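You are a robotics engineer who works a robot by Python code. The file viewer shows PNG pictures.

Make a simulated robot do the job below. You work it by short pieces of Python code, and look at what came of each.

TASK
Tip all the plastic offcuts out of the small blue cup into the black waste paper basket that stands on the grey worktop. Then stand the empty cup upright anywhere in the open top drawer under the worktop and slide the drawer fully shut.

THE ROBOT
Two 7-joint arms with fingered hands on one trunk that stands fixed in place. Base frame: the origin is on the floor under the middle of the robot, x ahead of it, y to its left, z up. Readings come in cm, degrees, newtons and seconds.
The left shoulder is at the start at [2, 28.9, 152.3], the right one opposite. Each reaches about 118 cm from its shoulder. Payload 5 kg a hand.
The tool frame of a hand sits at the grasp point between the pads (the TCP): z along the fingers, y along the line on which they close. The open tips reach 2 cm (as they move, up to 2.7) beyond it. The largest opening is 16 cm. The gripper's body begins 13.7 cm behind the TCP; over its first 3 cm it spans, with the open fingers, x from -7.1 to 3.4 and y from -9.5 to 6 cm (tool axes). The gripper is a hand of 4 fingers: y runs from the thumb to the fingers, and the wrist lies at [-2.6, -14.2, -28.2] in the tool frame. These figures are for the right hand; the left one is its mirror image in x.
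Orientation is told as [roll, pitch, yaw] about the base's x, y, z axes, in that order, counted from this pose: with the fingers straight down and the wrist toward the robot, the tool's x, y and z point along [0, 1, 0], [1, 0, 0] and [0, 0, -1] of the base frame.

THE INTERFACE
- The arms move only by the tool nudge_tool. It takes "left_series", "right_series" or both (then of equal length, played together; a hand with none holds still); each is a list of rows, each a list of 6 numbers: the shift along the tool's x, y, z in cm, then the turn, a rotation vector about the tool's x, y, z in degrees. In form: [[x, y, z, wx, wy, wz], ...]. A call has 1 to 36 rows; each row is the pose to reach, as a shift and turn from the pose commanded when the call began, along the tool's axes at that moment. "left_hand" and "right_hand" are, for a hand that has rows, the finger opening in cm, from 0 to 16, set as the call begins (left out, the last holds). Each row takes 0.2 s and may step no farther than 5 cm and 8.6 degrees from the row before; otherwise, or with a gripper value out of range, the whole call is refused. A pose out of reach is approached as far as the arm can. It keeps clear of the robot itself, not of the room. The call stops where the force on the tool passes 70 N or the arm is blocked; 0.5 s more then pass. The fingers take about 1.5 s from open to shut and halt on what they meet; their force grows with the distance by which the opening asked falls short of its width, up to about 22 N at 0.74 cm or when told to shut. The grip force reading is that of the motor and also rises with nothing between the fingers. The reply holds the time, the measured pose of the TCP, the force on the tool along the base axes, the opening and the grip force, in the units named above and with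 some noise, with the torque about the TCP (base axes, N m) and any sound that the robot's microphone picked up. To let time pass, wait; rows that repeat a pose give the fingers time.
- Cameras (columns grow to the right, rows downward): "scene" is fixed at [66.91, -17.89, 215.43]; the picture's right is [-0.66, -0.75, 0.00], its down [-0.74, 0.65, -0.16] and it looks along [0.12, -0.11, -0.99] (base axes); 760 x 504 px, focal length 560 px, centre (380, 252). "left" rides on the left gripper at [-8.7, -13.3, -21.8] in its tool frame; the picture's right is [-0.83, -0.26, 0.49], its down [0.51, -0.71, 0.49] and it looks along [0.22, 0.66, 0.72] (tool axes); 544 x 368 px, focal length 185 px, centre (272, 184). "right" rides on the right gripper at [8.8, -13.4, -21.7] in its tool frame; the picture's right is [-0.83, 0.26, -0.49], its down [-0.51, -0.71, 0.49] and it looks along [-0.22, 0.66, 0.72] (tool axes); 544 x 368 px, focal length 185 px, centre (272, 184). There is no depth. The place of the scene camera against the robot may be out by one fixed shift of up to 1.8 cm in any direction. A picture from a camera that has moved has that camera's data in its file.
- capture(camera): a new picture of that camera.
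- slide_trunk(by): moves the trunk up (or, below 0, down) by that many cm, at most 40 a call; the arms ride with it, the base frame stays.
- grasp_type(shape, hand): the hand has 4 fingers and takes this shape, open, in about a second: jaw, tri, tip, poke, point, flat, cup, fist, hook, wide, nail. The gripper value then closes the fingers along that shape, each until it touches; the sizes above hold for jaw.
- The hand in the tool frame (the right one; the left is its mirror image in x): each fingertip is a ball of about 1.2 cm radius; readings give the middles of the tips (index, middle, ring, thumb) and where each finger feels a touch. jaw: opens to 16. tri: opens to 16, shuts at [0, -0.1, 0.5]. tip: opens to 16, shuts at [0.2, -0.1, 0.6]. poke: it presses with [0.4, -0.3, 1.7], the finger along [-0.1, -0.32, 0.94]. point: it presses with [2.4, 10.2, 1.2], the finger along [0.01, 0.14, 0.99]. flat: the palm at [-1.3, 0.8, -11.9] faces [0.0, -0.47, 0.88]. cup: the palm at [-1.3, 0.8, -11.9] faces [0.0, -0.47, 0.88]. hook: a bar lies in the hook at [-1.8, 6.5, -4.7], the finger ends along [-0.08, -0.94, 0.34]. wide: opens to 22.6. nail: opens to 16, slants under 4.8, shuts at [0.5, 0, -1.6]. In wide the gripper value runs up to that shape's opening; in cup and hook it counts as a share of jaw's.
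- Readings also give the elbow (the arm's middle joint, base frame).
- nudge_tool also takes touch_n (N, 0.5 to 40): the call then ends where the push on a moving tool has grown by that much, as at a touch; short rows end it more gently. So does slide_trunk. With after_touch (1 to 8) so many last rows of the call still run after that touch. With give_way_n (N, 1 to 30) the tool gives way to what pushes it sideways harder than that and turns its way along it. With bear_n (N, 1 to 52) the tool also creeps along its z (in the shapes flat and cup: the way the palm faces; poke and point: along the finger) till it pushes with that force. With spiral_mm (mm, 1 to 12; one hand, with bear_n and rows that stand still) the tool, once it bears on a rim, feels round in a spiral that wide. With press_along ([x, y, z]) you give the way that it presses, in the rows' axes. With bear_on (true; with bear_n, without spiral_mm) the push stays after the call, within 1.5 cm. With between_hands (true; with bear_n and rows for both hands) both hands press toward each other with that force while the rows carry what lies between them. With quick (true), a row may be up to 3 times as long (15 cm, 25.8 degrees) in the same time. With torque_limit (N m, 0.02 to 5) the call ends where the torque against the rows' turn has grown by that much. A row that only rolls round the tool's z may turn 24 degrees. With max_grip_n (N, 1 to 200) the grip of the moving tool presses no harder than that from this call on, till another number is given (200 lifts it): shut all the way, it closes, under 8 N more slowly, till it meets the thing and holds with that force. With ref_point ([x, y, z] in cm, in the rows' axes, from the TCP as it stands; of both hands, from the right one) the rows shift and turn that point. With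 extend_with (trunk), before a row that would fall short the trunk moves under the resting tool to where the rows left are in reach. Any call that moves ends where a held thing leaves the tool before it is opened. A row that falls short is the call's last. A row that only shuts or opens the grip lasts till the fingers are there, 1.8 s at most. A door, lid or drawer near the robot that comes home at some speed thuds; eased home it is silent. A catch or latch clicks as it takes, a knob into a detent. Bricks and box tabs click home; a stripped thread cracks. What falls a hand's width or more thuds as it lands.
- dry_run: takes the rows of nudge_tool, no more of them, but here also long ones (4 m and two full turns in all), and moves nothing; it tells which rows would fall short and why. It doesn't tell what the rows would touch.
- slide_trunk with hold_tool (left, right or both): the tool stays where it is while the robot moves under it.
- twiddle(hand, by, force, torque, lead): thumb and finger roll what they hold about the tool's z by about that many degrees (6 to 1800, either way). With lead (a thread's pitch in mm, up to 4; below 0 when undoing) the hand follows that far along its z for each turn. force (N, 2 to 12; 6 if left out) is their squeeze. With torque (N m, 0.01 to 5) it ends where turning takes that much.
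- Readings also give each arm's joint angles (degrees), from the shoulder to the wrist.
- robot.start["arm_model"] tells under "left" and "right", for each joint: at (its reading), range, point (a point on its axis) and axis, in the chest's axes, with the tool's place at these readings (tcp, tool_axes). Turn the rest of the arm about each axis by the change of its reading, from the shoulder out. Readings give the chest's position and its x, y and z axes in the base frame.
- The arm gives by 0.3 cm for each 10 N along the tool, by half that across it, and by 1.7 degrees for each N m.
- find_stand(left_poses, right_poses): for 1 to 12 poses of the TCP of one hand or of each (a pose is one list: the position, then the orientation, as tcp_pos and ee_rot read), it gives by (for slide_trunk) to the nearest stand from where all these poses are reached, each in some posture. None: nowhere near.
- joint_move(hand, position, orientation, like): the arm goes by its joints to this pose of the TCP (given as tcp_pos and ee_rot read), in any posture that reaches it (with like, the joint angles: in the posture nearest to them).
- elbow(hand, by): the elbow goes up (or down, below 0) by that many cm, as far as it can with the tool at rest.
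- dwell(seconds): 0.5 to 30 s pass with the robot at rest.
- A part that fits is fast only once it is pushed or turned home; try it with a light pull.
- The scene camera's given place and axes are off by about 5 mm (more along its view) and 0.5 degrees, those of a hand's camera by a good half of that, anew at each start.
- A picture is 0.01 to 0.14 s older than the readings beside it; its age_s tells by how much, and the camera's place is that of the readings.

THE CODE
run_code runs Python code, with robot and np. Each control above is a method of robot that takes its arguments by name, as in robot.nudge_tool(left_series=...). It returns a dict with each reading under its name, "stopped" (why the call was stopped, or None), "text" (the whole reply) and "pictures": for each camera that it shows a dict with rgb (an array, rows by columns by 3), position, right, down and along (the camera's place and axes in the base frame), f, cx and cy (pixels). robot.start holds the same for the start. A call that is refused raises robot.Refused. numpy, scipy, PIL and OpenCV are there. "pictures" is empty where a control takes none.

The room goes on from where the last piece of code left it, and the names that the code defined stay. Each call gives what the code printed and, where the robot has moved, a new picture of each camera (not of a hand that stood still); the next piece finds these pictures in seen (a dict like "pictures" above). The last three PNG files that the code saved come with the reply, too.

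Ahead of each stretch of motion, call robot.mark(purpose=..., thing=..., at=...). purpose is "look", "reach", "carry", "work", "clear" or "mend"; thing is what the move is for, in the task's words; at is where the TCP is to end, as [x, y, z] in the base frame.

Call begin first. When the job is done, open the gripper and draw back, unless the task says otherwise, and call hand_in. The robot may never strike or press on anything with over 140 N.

Request:
begin()

```text
The code runs in /workdir/runs/start0.
time: 0.0
left_tcp_pos: [73.96, 4.98, 148.99]
left_ee_rot: [0.0, 0.0, 0.0]
left_wrist_force: [-0.2, 0.2, 0.1]
left_torque: [-0.01, -0.03, 0.0]
left_finger_gap: 15.95
left_finger_force: 0.0
left_shape: jaw
left_fingertips: [[-1.06, 9.1, 0.49], [1.86, 9.21, 0.6], [4.75, 9.25, 0.0], [0.0, -9.32, 0.25]]
left_joint angles: [155.3, -2.6, 24.6, 90.9, -37.3, -35.0, 46.4]
left_elbow: [23.85, 25.45, 191.45]
right_tcp_pos: [67.11, -49.17, 155.99]
right_ee_rot: [0.2, 0.2, 0.1]
right_wrist_force: [0.4, -0.3, -0.3]
right_torque: [0.03, 0.02, -0.01]
right_finger_gap: 15.94
right_finger_force: 0.2
right_shape: jaw
right_fingertips: [[1.11, 9.08, 0.49], [-1.85, 9.16, 0.61], [-4.82, 9.3, -0.03], [-0.08, -9.36, 0.28]]
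right_joint angles: [165.1, 1.9, -28.0, 94.8, 32.6, -40.8, -45.2]
right_elbow: [16.5, -31.94, 194.59]
trunk travel left (down, up): [-52.5, 16.5]
chest position: [0.98, -0.34, 152.21]
chest axes: [[1.0, 0.0, -0.007], [0.0, 1.0, 0.0021], [0.007, -0.0021, 1.0]]
at 0 s; pictures: scene, right, left
```

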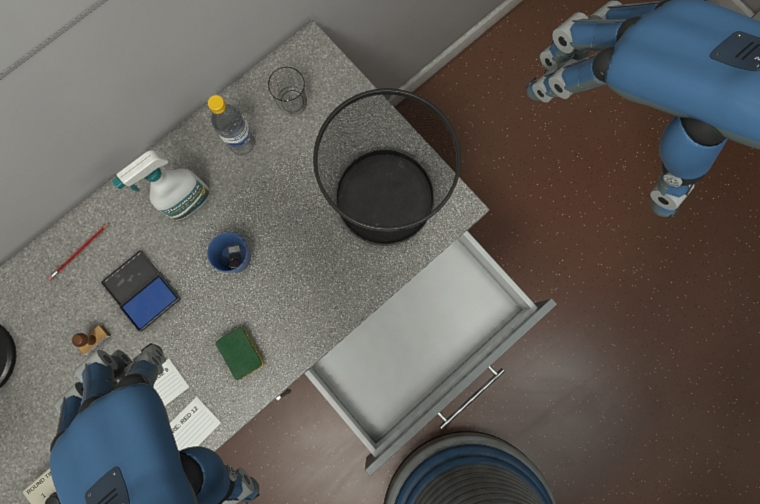

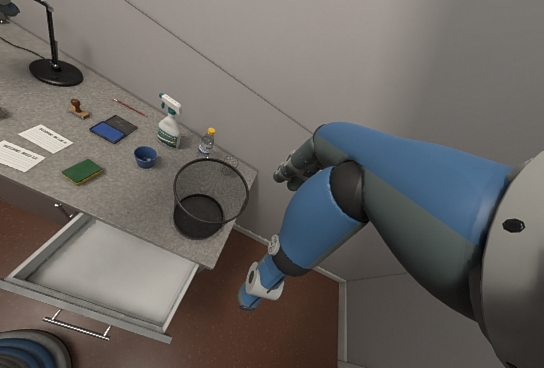

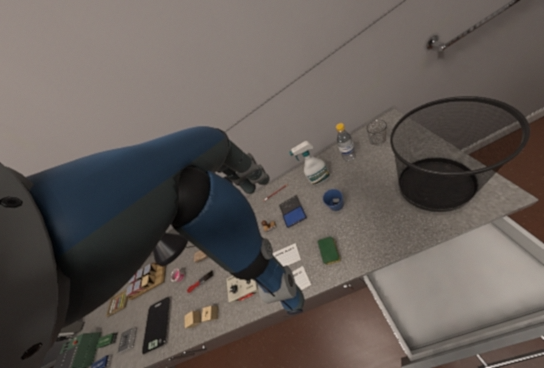

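```python
import numpy as np, cv2
from PIL import Image
S=robot.start
print(S.keys())
for k,p in S['pictures'].items():
    print(k,{a:(np.round(b,4) if a!='rgb' else b.shape) for a,b in p.items()})
print(S['arm_model'])
P0=S['pictures']
def crop(p,box,sc,name):
    im=Image.fromarray(p['rgb']).crop(box)
    im=im.resize((im.width*sc,im.height*sc),Image.BICUBIC); im.save(name)
crop(P0['scene'],(0,0,760,504),2,'s.png')
crop(P0['right'],(0,80,280,368),4,'r.png')
crop(P0['left'],(270,80,544,368),4,'l.png')
```

```text
dict_keys(['stopped', 'text', 'time', 'left_tcp_pos', 'left_ee_rot', 'left_wrist_force', 'left_torque', 'left_finger_gap', 'left_finger_force', 'left_shape', 'left_fingertips', 'left_joint angles', 'left_elbow', 'right_tcp_pos', 'right_ee_rot', 'right_wrist_force', 'right_torque', 'right_finger_gap', 'right_finger_force', 'right_shape', 'right_fingertips', 'right_joint angles', 'right_elbow', 'trunk travel left (down, up)', 'chest position', 'chest axes', 'pictures', 'arm_model'])
scene {'position': array([ 66.91, -17.89, 215.43]), 'right': array([-0.6588, -0.7523,  0.    ]), 'down': array([-0.7421,  0.6499, -0.1638]), 'along': array([ 0.1233, -0.1079, -0.9865]), 'f': np.float64(560.5), 'cx': np.float64(380.0), 'cy': np.float64(252.0), 'age_s': np.float64(0.033), 'rgb': (504, 760, 3)}
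right {'position': array([ 53.73, -40.44, 177.56]), 'right': array([ 0.2592, -0.8347,  0.4858]), 'down': array([-0.7095, -0.5059, -0.4907]), 'along': array([ 0.6554, -0.2175, -0.7233]), 'f': np.float64(184.7), 'cx': np.float64(272.0), 'cy': np.float64(184.0), 'age_s': np.float64(0.028), 'rgb': (368, 544, 3)}
left {'position': array([ 60.7 ,  -3.66, 170.81]), 'right': array([-0.2596, -0.8336, -0.4876]), 'down': array([-0.7094,  0.5073, -0.4893]), 'along': array([ 0.6551,  0.2189, -0.7231]), 'f': np.float64(184.7), 'cx': np.float64(272.0), 'cy': np.float64(184.0), 'age_s': np.float64(0.024), 'rgb': (368, 544, 3)}
{'left': {'at': [155.3, -2.62, 24.6, 90.86, -37.32, -34.97, 46.36], 'range': [[-66.0, 170.0], [-23.0, 147.0], [-147.0, 147.0], [2.0, 144.0], [-164.0, 164.0], [-115.0, 115.0], [-172.0, 172.0]], 'point': [[0.93, 21.14, 0.06], [0.93, 29.22, 0.04], [6.45, 28.63, 12.26], [22.16, 25.82, 39.41], [34.39, 20.15, 37.2], [57.25, 8.47, 25.85], [60.62, 8.46, 21.5]], 'axis': [[0.0, -1.0, 0.0021], [-0.9114, 0.0009, 0.4116], [-0.4111, 0.0439, -0.9105], [0.3965, 0.908, -0.1353], [-0.8146, 0.416, 0.4043], [-0.572, -0.6917, -0.4409], [-0.6123, 0.0025, 0.7906]], 'slides': [False, False, False, False, False, False, False], 'tcp': [71.87, 5.75, -2.15], 'tool_axes': [[-0.0002, 1.0, -0.0032], [0.9999, 0.0002, 0.0132], [0.0132, -0.0032, -0.9999]]}, 'right': {'at': [165.13, 1.87, -27.97, 94.84, 32.61, -40.81, -45.25], 'range': [[-66.0, 170.0], [-23.0, 147.0], [-147.0, 147.0], [2.0, 144.0], [-164.0, 164.0], [-115.0, 115.0], [-172.0, 172.0]], 'point': [[0.93, -20.51, 0.14], [0.93, -28.59, 0.16], [4.28, -29.0, 13.14], [15.05, -31.59, 42.63], [27.09, -37.98, 41.74], [50.31, -51.03, 32.88], [53.67, -51.04, 28.53]], 'axis': [[0.0, -1.0, 0.0021], [0.9683, -0.0005, -0.2498], [0.2497, -0.0307, 0.9678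], [0.4614, 0.8825, -0.091], [0.8272, -0.465, -0.3154], [-0.5615, -0.7056, -0.4324], [0.6121, -0.0025, -0.7908]], 'slides': [False, False, False, False, False, False, False], 'tcp': [64.91, -48.48, 4.87], 'tool_axes': [[-0.0001, 1.0, -0.0033], [0.9999, 0.0002, 0.013], [0.013, -0.0033, -0.9999]]}}
at 0 s; pictures: s.png, r.png, l.png
```

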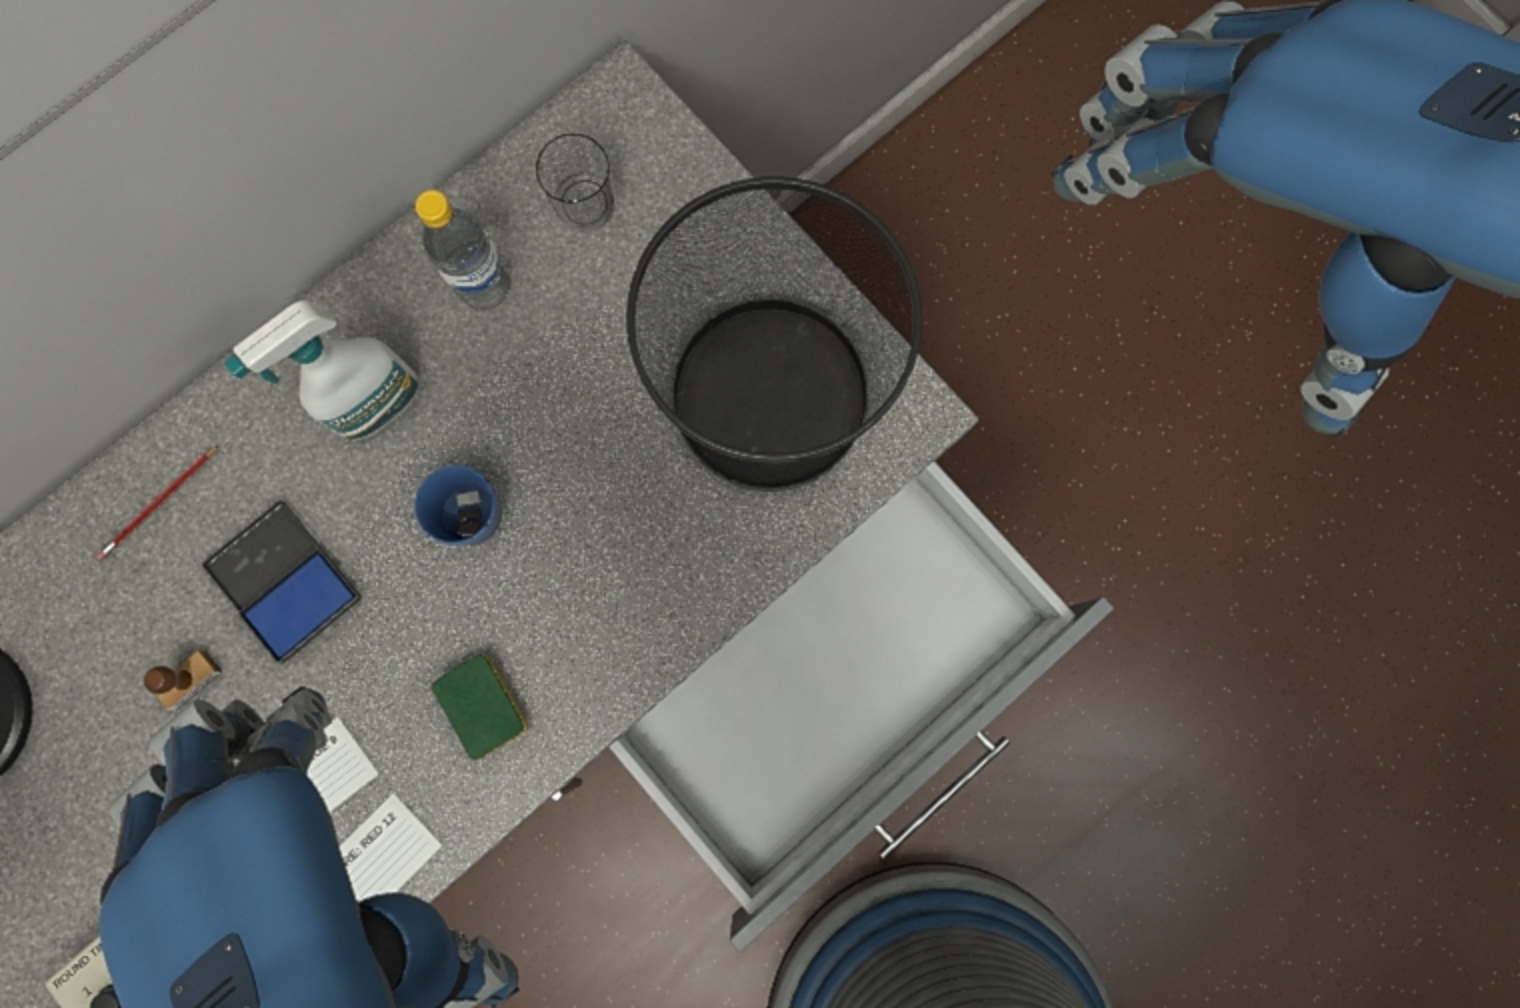

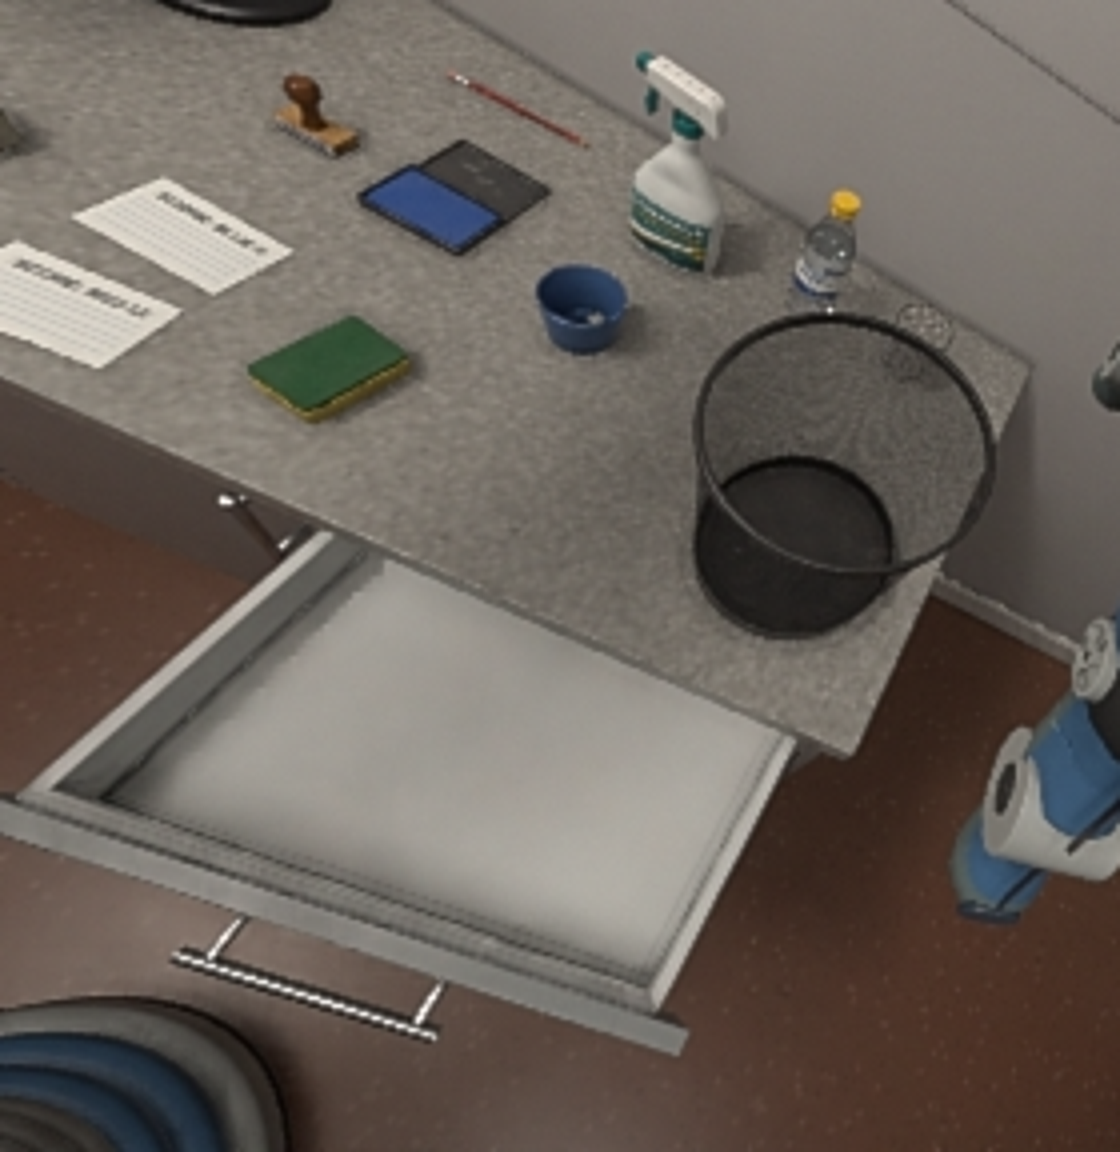

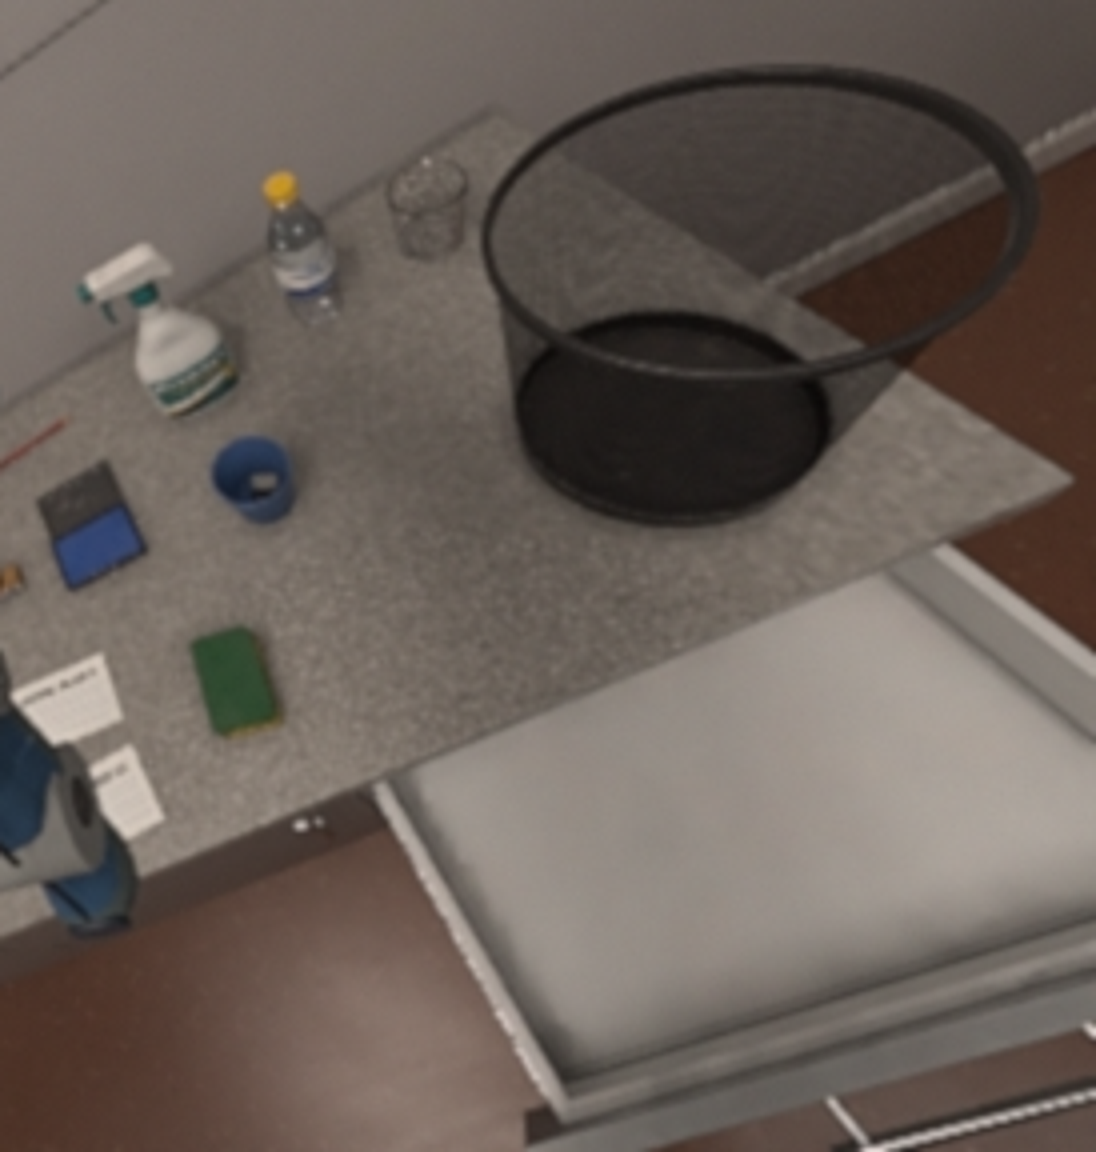

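```python
def ray(p,uv):
    d=p['along']+p['right']*(uv[0]-p['cx'])/p['f']+p['down']*(uv[1]-p['cy'])/p['f']
    return np.array(p['position'],float),d/np.linalg.norm(d)
def proj(p,X):
    d=np.asarray(X,float)-p['position']; z=d@p['along']
    return np.stack([p['cx']+p['f']*(d@p['right'])/z,p['cy']+p['f']*(d@p['down'])/z],-1)
def tri(obs):
    A=np.zeros((3,3));b=np.zeros(3)
    for p,uv in obs:
        o,d=ray(p,uv);M=np.eye(3)-np.outer(d,d);A+=M;b+=M@o
    X=np.linalg.solve(A,b)
    return X,[np.round(proj(p,X)-uv,1) for p,uv in obs]
def onz(p,uv,z):
    o,d=ray(p,uv);return o+d*(z-o[2])/d[2]
s=lambda u,v:(P0['scene'],np.array([u/2,v/2]))
r=lambda u,v:(P0['right'],np.array([u/4,v/4+80]))
l=lambda u,v:(P0['left'],np.array([u/4+270,v/4+80]))
F={'corner front':[s(977,417),r(853,755),l(1072,481)],
'corner back':[s(626,42),r(1031,366),l(495,115)],
'cap':[s(432,205),r(845,202),l(281,185)],
'cup rim':[s(456,504),r(582,294),l(252,471)],
'sponge':[s(479,705),r(329,362),l(234,680)],
'pad c':[s(281,660),r(360,198),l(71,590)],
'pad c2':[s(359,597),r(459,254),l(146,549)],
'paper':[s(441,846),r(101,367),l(164,819)],
'paper2':[s(394,794),r(182,313),l(133,746)],
'paper3':[s(378,773),r(212,294),l(123,718)],
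'drawer left in':[s(752,900),r(37,793),l(563,1108)],
'handle L':[s(882,855),r(175,957)],
'handle R':[s(1007,740),r(437,1036)],
'front R':[s(1112,607),r(682,1055)],
'front R2':[s(1103,598),r(688,1030)],
'front L2':[s(733,936),l(526,1145)],
'side R front':[s(1068,613),r(655,1005)],
'basket bottom':[s(770,393),r(794,546),l(673,416)],
'basket rim':[s(774,318),r(846,443),l(760,222)],
'knob':[s(556,796),r(227,500),l(301,825)],
}
for k,v in F.items():
    X,e=tri(v);print(k,np.round(X,1),e, np.round(tri(v[1:])[0],1) if len(v)>2 else '')
```

```text
corner front [ 73.4 -56.   89.5] [array([-2.6,  4.7]), array([1.7, 1. ]), array([-0.6, -2.2])] [ 72.9 -54.9  90.7]
corner back [135.8 -55.7  89.8] [array([-2.6,  4.6]), array([1.1, 1.1]), array([-0.3, -1.5])] [134.1 -54.5  91.3]
cap [122.5 -23.4 112.1] [array([-2.5,  6.5]), array([2. , 0.9]), array([-0. , -1.3])] [121.  -22.8 113.1]
cup rim [102.1  -5.5  98.2] [array([-1.6,  5.2]), array([1.5, 0.9]), array([ 0. , -1.6])] [101.4  -5.1  98.9]
sponge [84.7  6.5 94.5] [array([-1.2,  5.2]), array([1.7, 0.4]), array([ 0.4, -1.8])] [84.3  6.9 94.6]
pad c [103.1  20.   92. ] [array([-0.7,  4.7]), array([1.5, 0.7]), array([ 0. , -1.4])] [102.4  20.1  92.6]
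pad c2 [103.2   9.6  91.5] [array([-1.3,  4.2]), array([1.4, 0.4]), array([ 0.3, -1.1])] [102.8   9.9  91.8]
paper [76.6 19.  91.7] [array([-0.9,  3.4]), array([0.6, 0.3]), array([ 0.5, -1.5])] [76.5 19.6 91.2]
paper2 [83.9 19.6 91.4] [array([-0.6,  4.1]), array([1.4, 0.2]), array([ 0.3, -1.3])] [83.6 19.9 91.4]
paper3 [86.7 19.5 91.8] [array([-0.6,  4.3]), array([1.7, 0.1]), array([ 0.4, -1.1])] [86.4 19.8 91.8]
drawer left in [49.6 -0.7 84. ] [array([-2.6,  5.1]), array([1.5, 0.1]), array([ 2.1, -2.4])] [49.3  0.2 82.7]
handle L [ 43.9 -16.1  84.8] [array([0.6, 1.2]), array([ 1.4, -1.1])] 
handle R [ 44.2 -35.1  86.5] [array([0.5, 1.1]), array([ 1. , -0.9])] 
front R [ 48.1 -52.3  93.6] [array([0.4, 1.8]), array([ 1.3, -1.2])] 
front R2 [ 49.7 -51.6  95.9] [array([0.4, 2. ]), array([ 1.4, -1.3])] 
front L2 [44.8  6.  59.7] [array([0.7, 1.1]), array([-0.6, -1.3])] 
side R front [ 50.3 -48.8  91.1] [array([0.6, 2.3]), array([ 1.6, -1.4])] 
basket bottom [ 89.8 -39.3  93.5] [array([-0.4,  6.9]), array([2.2, 0.6]), array([-1.7, -2.3])] [ 88.4 -38.3  95.3]
basket rim [ 89.  -39.2 120. ] [array([ 1.6, 10.5]), array([3.6, 0.8]), array([-4.8, -3. ])] [ 87.  -38.1 121.8]
knob [72.9  8.3 83. ] [array([-1.3,  3.6]), array([0.7, 0.3]), array([ 0.6, -1.6])] [72.8  8.9 82.5]
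at 0 s; pictures: none, as the robot has not moved
```

```python
from scipy.spatial.transform import Rotation as Rot
from PIL import ImageDraw
B0=np.array([[0,1,0],[1,0,0],[0,0,-1.]]).T
def Rof(rpy): return Rot.from_euler('xyz',rpy,degrees=True).as_matrix()@B0
def rpyof(R): return Rot.from_matrix(R@B0.T).as_euler('xyz',degrees=True)
def tips(S,h): return np.array(S[h+'_tcp_pos'])+np.array(S[h+'_fingertips'])@Rof(S[h+'_ee_rot']).T
def show(p,box,sc,name,pts=None,rad=None,grid=0,gain=1):
    a=np.clip(p['rgb'].astype(float)*gain,0,255).astype(np.uint8)
    im=Image.fromarray(a).crop(box)
    im=im.resize((im.width*sc,im.height*sc),Image.BICUBIC); d=ImageDraw.Draw(im)
    if pts is not None:
        for X in pts:
            uv=(proj(p,X)-box[:2])*sc
            rr=2 if rad is None else rad*p['f']/np.linalg.norm(X-p['position'])*sc
            d.ellipse([uv[0]-rr,uv[1]-rr,uv[0]+rr,uv[1]+rr],outline=(255,0,0))
    if name: im.save(name)
    return im
T=np.vstack([tips(S,'left'),tips(S,'right')])
a=show(P0['scene'],(500,0,760,240),4,None,T,1.2); b=show(P0['scene'],(40,320,280,504),4,None,T,1.2)
im=Image.new('RGB',(2000,960));im.paste(a,(0,0));im.paste(b,(1040,0));im.save('a.png')
a=show(P0['right'],(220,110,340,320),4,None,T,1.2); b=show(P0['left'],(200,110,320,320),4,None,T,1.2)
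im=Image.new('RGB',(960,840));im.paste(a,(0,0));im.paste(b,(480,0));im.save('b.png')
a=show(P0['scene'],(195,215,270,290),8,None,gain=1.5); b=show(P0['right'],(126,138,166,178),15,None,gain=1.5); c=show(P0['left'],(313,180,353,220),15,None,gain=1.5)
im=Image.new('RGB',(1800,600));im.paste(a,(0,0));im.paste(b,(600,0));im.paste(c,(1200,0));im.save('c.png')
```

```text
at 0 s; pictures: a.png, b.png, c.png
```

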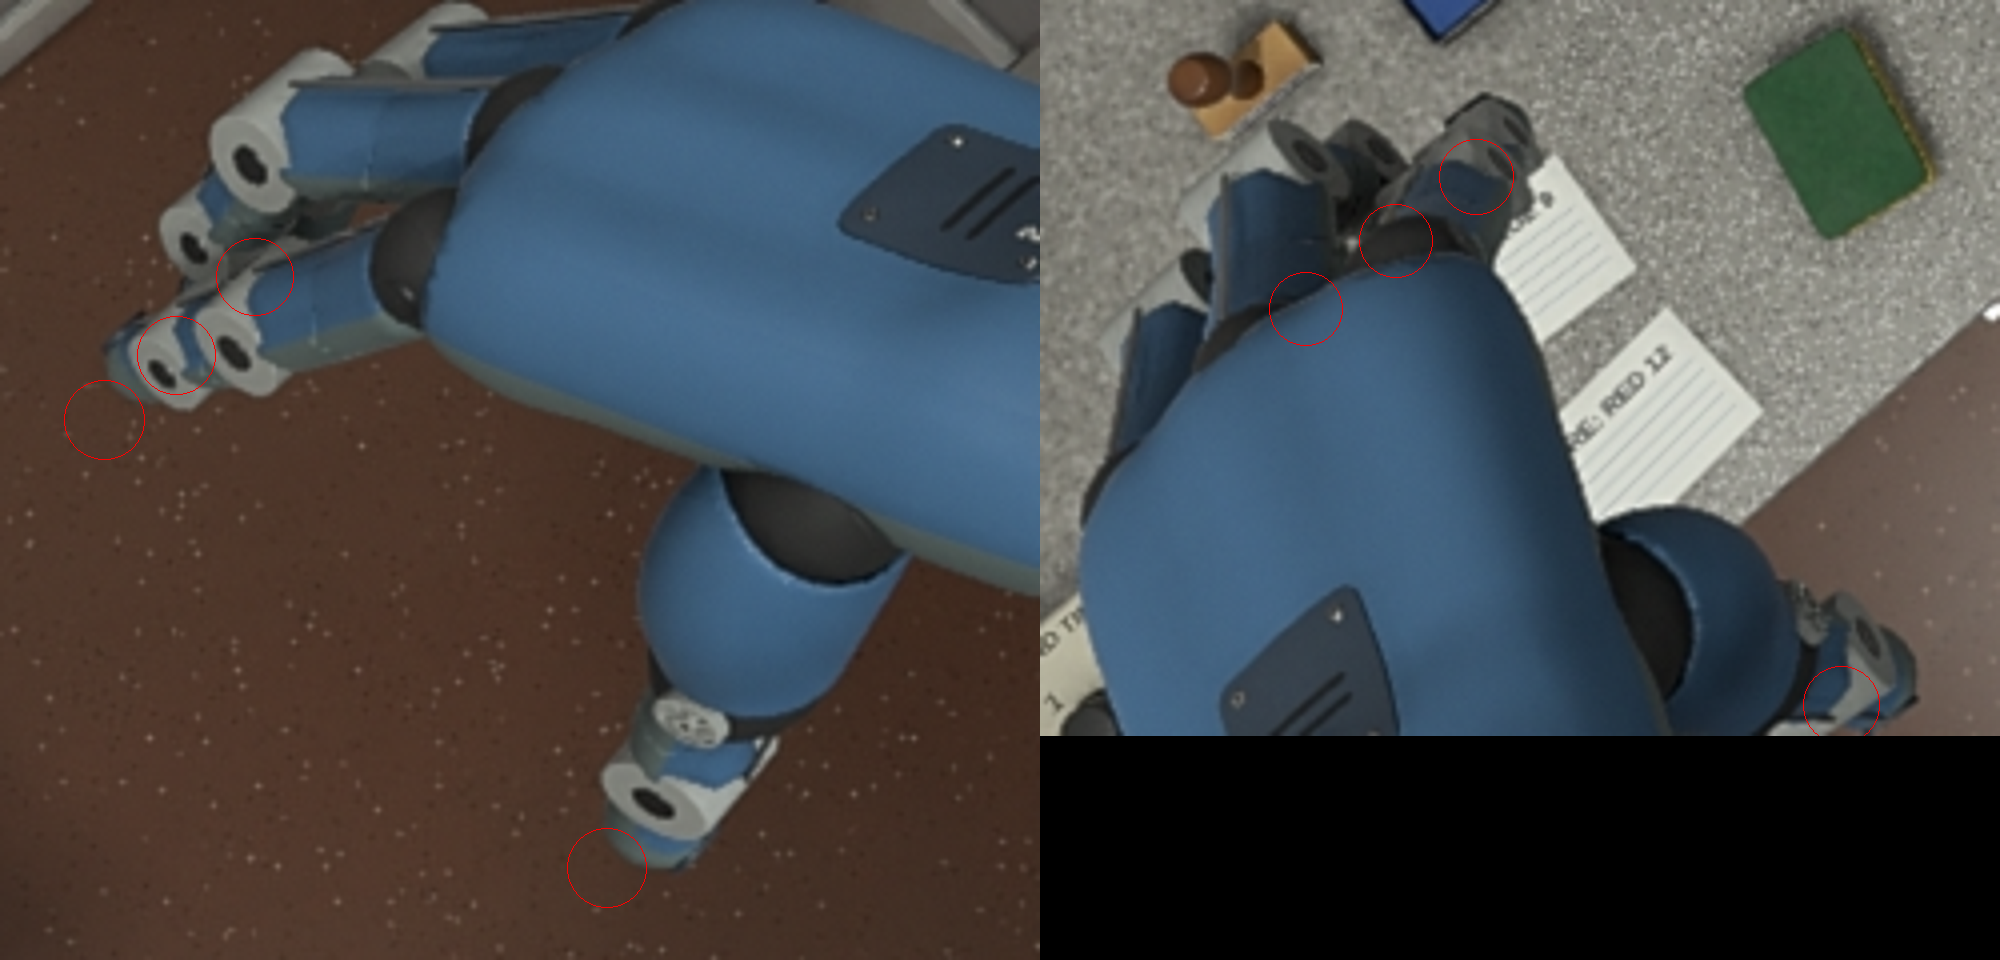

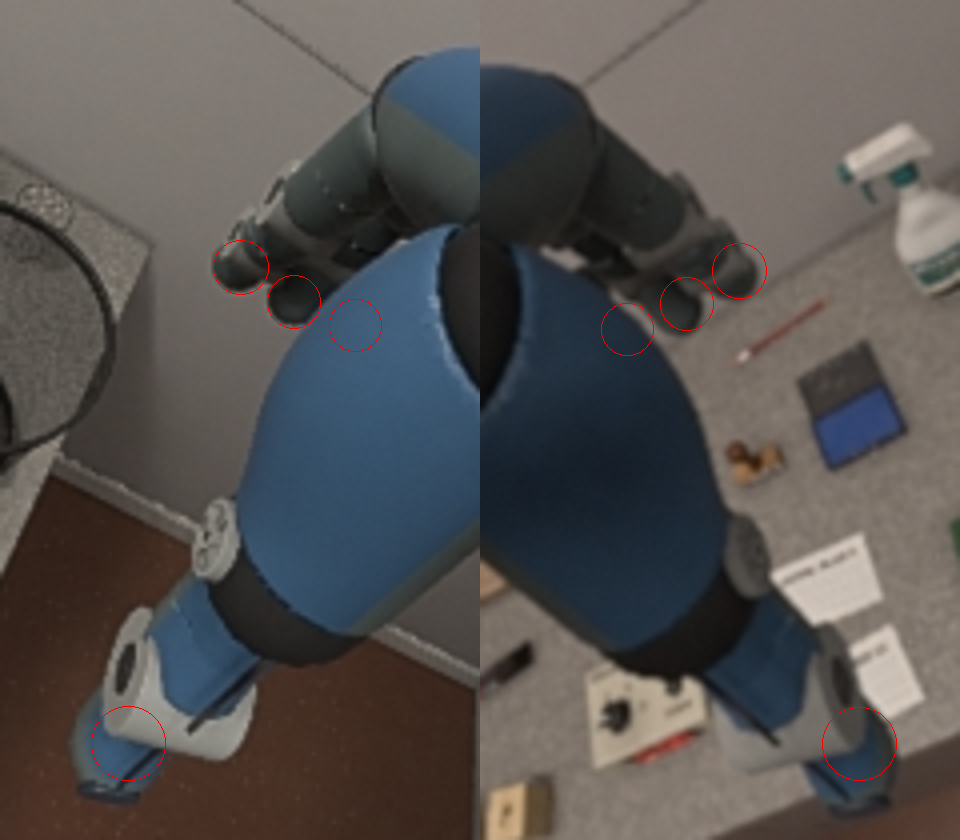

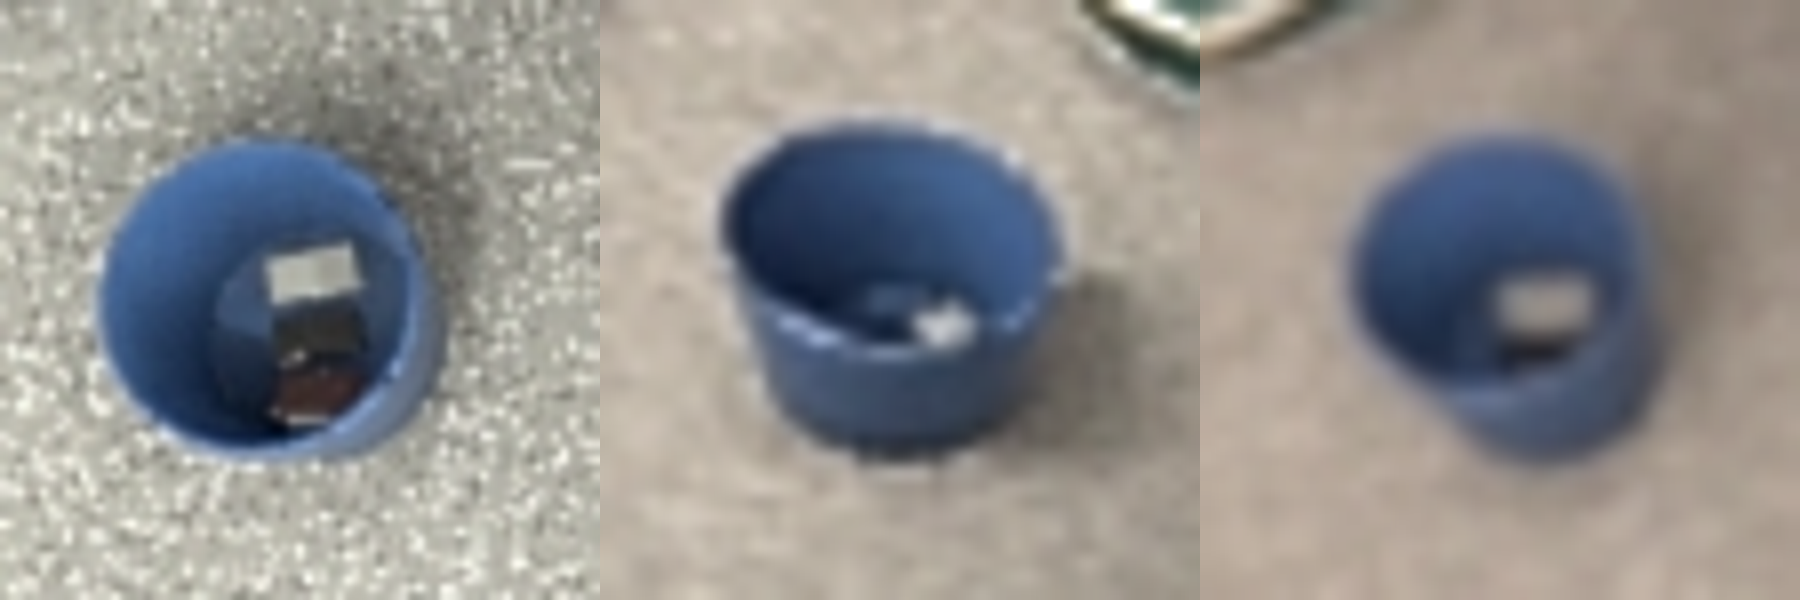

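```python
from scipy.optimize import least_squares
def corr(p,c):
    R=Rot.from_rotvec(np.radians(c[3:6])).as_matrix()
    M=np.array([p['right'],p['down'],p['along']]).T
    M2=M@R
    q=dict(p);q['position']=np.array(p['position'])+M@c[:3];q['right'],q['down'],q['along']=M2.T
    return q
names={id(P0[k]):k for k in P0}
use=['corner front','corner back','cap','sponge','pad c','pad c2','paper','paper2','paper3','knob','handle L','handle R']
F['pencil tip']=[s(217,448),r(588,146),l(66,422)]
F['pad c3']=[s(282,502),r(463,140),l(106,462)]
F['pad c4']=[s(205,565),l(38,497)]
F['stamp']=[s(159,679),r(301,88)]
F['nozzle']=[s(233,364),r(644,61),l(84,292)]
use+=['pencil tip','pad c3','stamp','nozzle']
flat=['corner front','corner back','paper','paper2','paper3']
known=[(T[4],(537,89.5)),(T[7],(663.7,206.2)),(T[0],(152.5,353.8)),(T[3],(248.8,487))]
X0=np.array([tri(F[k])[0] for k in use])
def res(x):
    C={k:corr(P0[k],x[6*i:6*i+6]) for i,k in enumerate(['scene','right','left'])}
    X=x[19:].reshape(-1,3);o=[]
    for k,Xk in zip(use,X):
        for p,uv in F[k]: o+=list((proj(C[names[id(p)]],Xk)-uv)/0.5)
        if k in flat:o.append((Xk[2]-x[18])/0.1)
    for Xk,uv in known:o+=list((proj(C['scene'],Xk)-uv)/2)
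    o+=list(x[:6]/[1.2,1.2,1.2,.4,.4,.4])+list(x[6:12]/[.25,.25,.3,.3,.3,.3])+list(x[12:18]/[.25,.25,.3,.3,.3,.3])
    return np.array(o)
sol=least_squares(res,np.r_[np.zeros(18),91,X0.ravel()],loss='soft_l1')
x=sol.x;print(np.round(x[:18].reshape(3,6),2),x[18],np.std(sol.fun))
CC={k:x[6*i:6*i+6] for i,k in enumerate(['scene','right','left'])}
C0={k:corr(P0[k],CC[k]) for k in CC}
for k,v in F.items():
    X,e=tri([(C0[names[id(p)]],uv) for p,uv in v]);print(k,np.round(X,1),e)
show(P0['scene'],(280,220,570,490),5,'a.png')
show(P0['right'],(0,200,220,368),7,'b.png')
show(P0['left'],(340,200,544,368),7,'c.png')
```

```text
[[-1.07  1.44  0.9   0.02  0.12 -0.03]
 [ 0.19  0.03  0.07 -0.24  0.04  0.03]
 [-0.05 -0.08  0.05  0.1  -0.09 -0.14]] 90.16860556540999 3.3234164228530703
corner front [ 73.2 -55.4  89.8] [array([0.5, 0.1]), array([ 0.1, -0.2]), array([-0.4, -0. ])]
corner back [135.2 -55.1  90.2] [array([-0.1, -0.4]), array([-0.2,  0.1]), array([ 0.1, -0.2])]
cap [122.1 -23.  112.1] [array([0. , 0.3]), array([ 0.3, -0.2]), array([0.1, 0.2])]
cup rim [102.2  -5.1  97.8] [array([ 0.1, -0.1]), array([-0.1,  0.1]), array([-0.1, -0.1])]
sponge [84.9  7.  93.5] [array([0. , 0.5]), array([0.2, 0. ]), array([-0.1, -0.2])]
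pad c [103.2  20.6  91.3] [array([-0. , -0.1]), array([-0.2,  0.1]), array([-0.1, -0.1])]
pad c2 [103.3  10.   90.8] [array([-0.2, -0.7]), array([-0.2, -0.2]), array([0.2, 0.3])]
paper [76.7 19.9 90.2] [array([-0.2, -0.8]), array([-0.7,  0.2]), array([-0., -0.])]
paper2 [84.2 20.4 90.2] [array([ 0.1, -0.2]), array([ 0., -0.]), array([-0.1,  0.1])]
paper3 [87.  20.2 90.6] [array([ 0.1, -0.2]), array([ 0.3, -0.2]), array([0. , 0.3])]
drawer left in [49.4 -0.1 82.3] [array([-0.7,  1.4]), array([ 0.7, -0.2]), array([ 0.6, -0.4])]
handle L [ 42.8 -14.7  78.7] [array([0.1, 0.2]), array([ 0.3, -0.2])]
handle R [ 42.8 -34.8  78.2] [array([-0.1, -0.2]), array([-0.1,  0.1])]
front R [ 46.7 -53.8  83.1] [array([-0.1, -0.3]), array([-0.2,  0.2])]
front R2 [ 48.5 -52.9  86. ] [array([-0.1, -0.3]), array([-0.2,  0.2])]
front L2 [47.5  4.3 78.5] [array([-0.1, -0.1]), array([-0.,  0.])]
side R front [ 49.3 -49.8  81.5] [array([0. , 0.2]), array([ 0.1, -0.1])]
basket bottom [ 89.7 -38.9  93.4] [array([2.3, 1.9]), array([ 0.7, -0.3]), array([-1.8, -0.4])]
basket rim [ 88.8 -38.7 120.1] [array([5.2, 4.2]), array([ 1.4, -0.4]), array([-5.2, -0.6])]
knob [73.   9.  81.5] [array([-0.1, -0.5]), array([-0.3,  0.1]), array([-0.,  0.])]
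pencil tip [127.7  12.6  89.7] [array([-2.3,  0.7]), array([-0.3,  0.1]), array([ 0.9, -0.4])]
pad c3 [107.7   7.8 106.8] [array([ 4.7, 15.7]), array([7.8, 0.2]), array([-2.1, -2. ])]
pad c4 [116.1  19.8  93.5] [array([ 0.2, -0.2]), array([-0.1,  0.1])]
stamp [108.3  29.5  97. ] [array([-0., -0.]), array([ 0., -0.])]
nozzle [119.6   0.2 116.6] [array([0.3, 0.4]), array([ 0.5, -0.4]), array([0.1, 0.4])]
at 0 s; pictures: a.png, b.png, c.png
```

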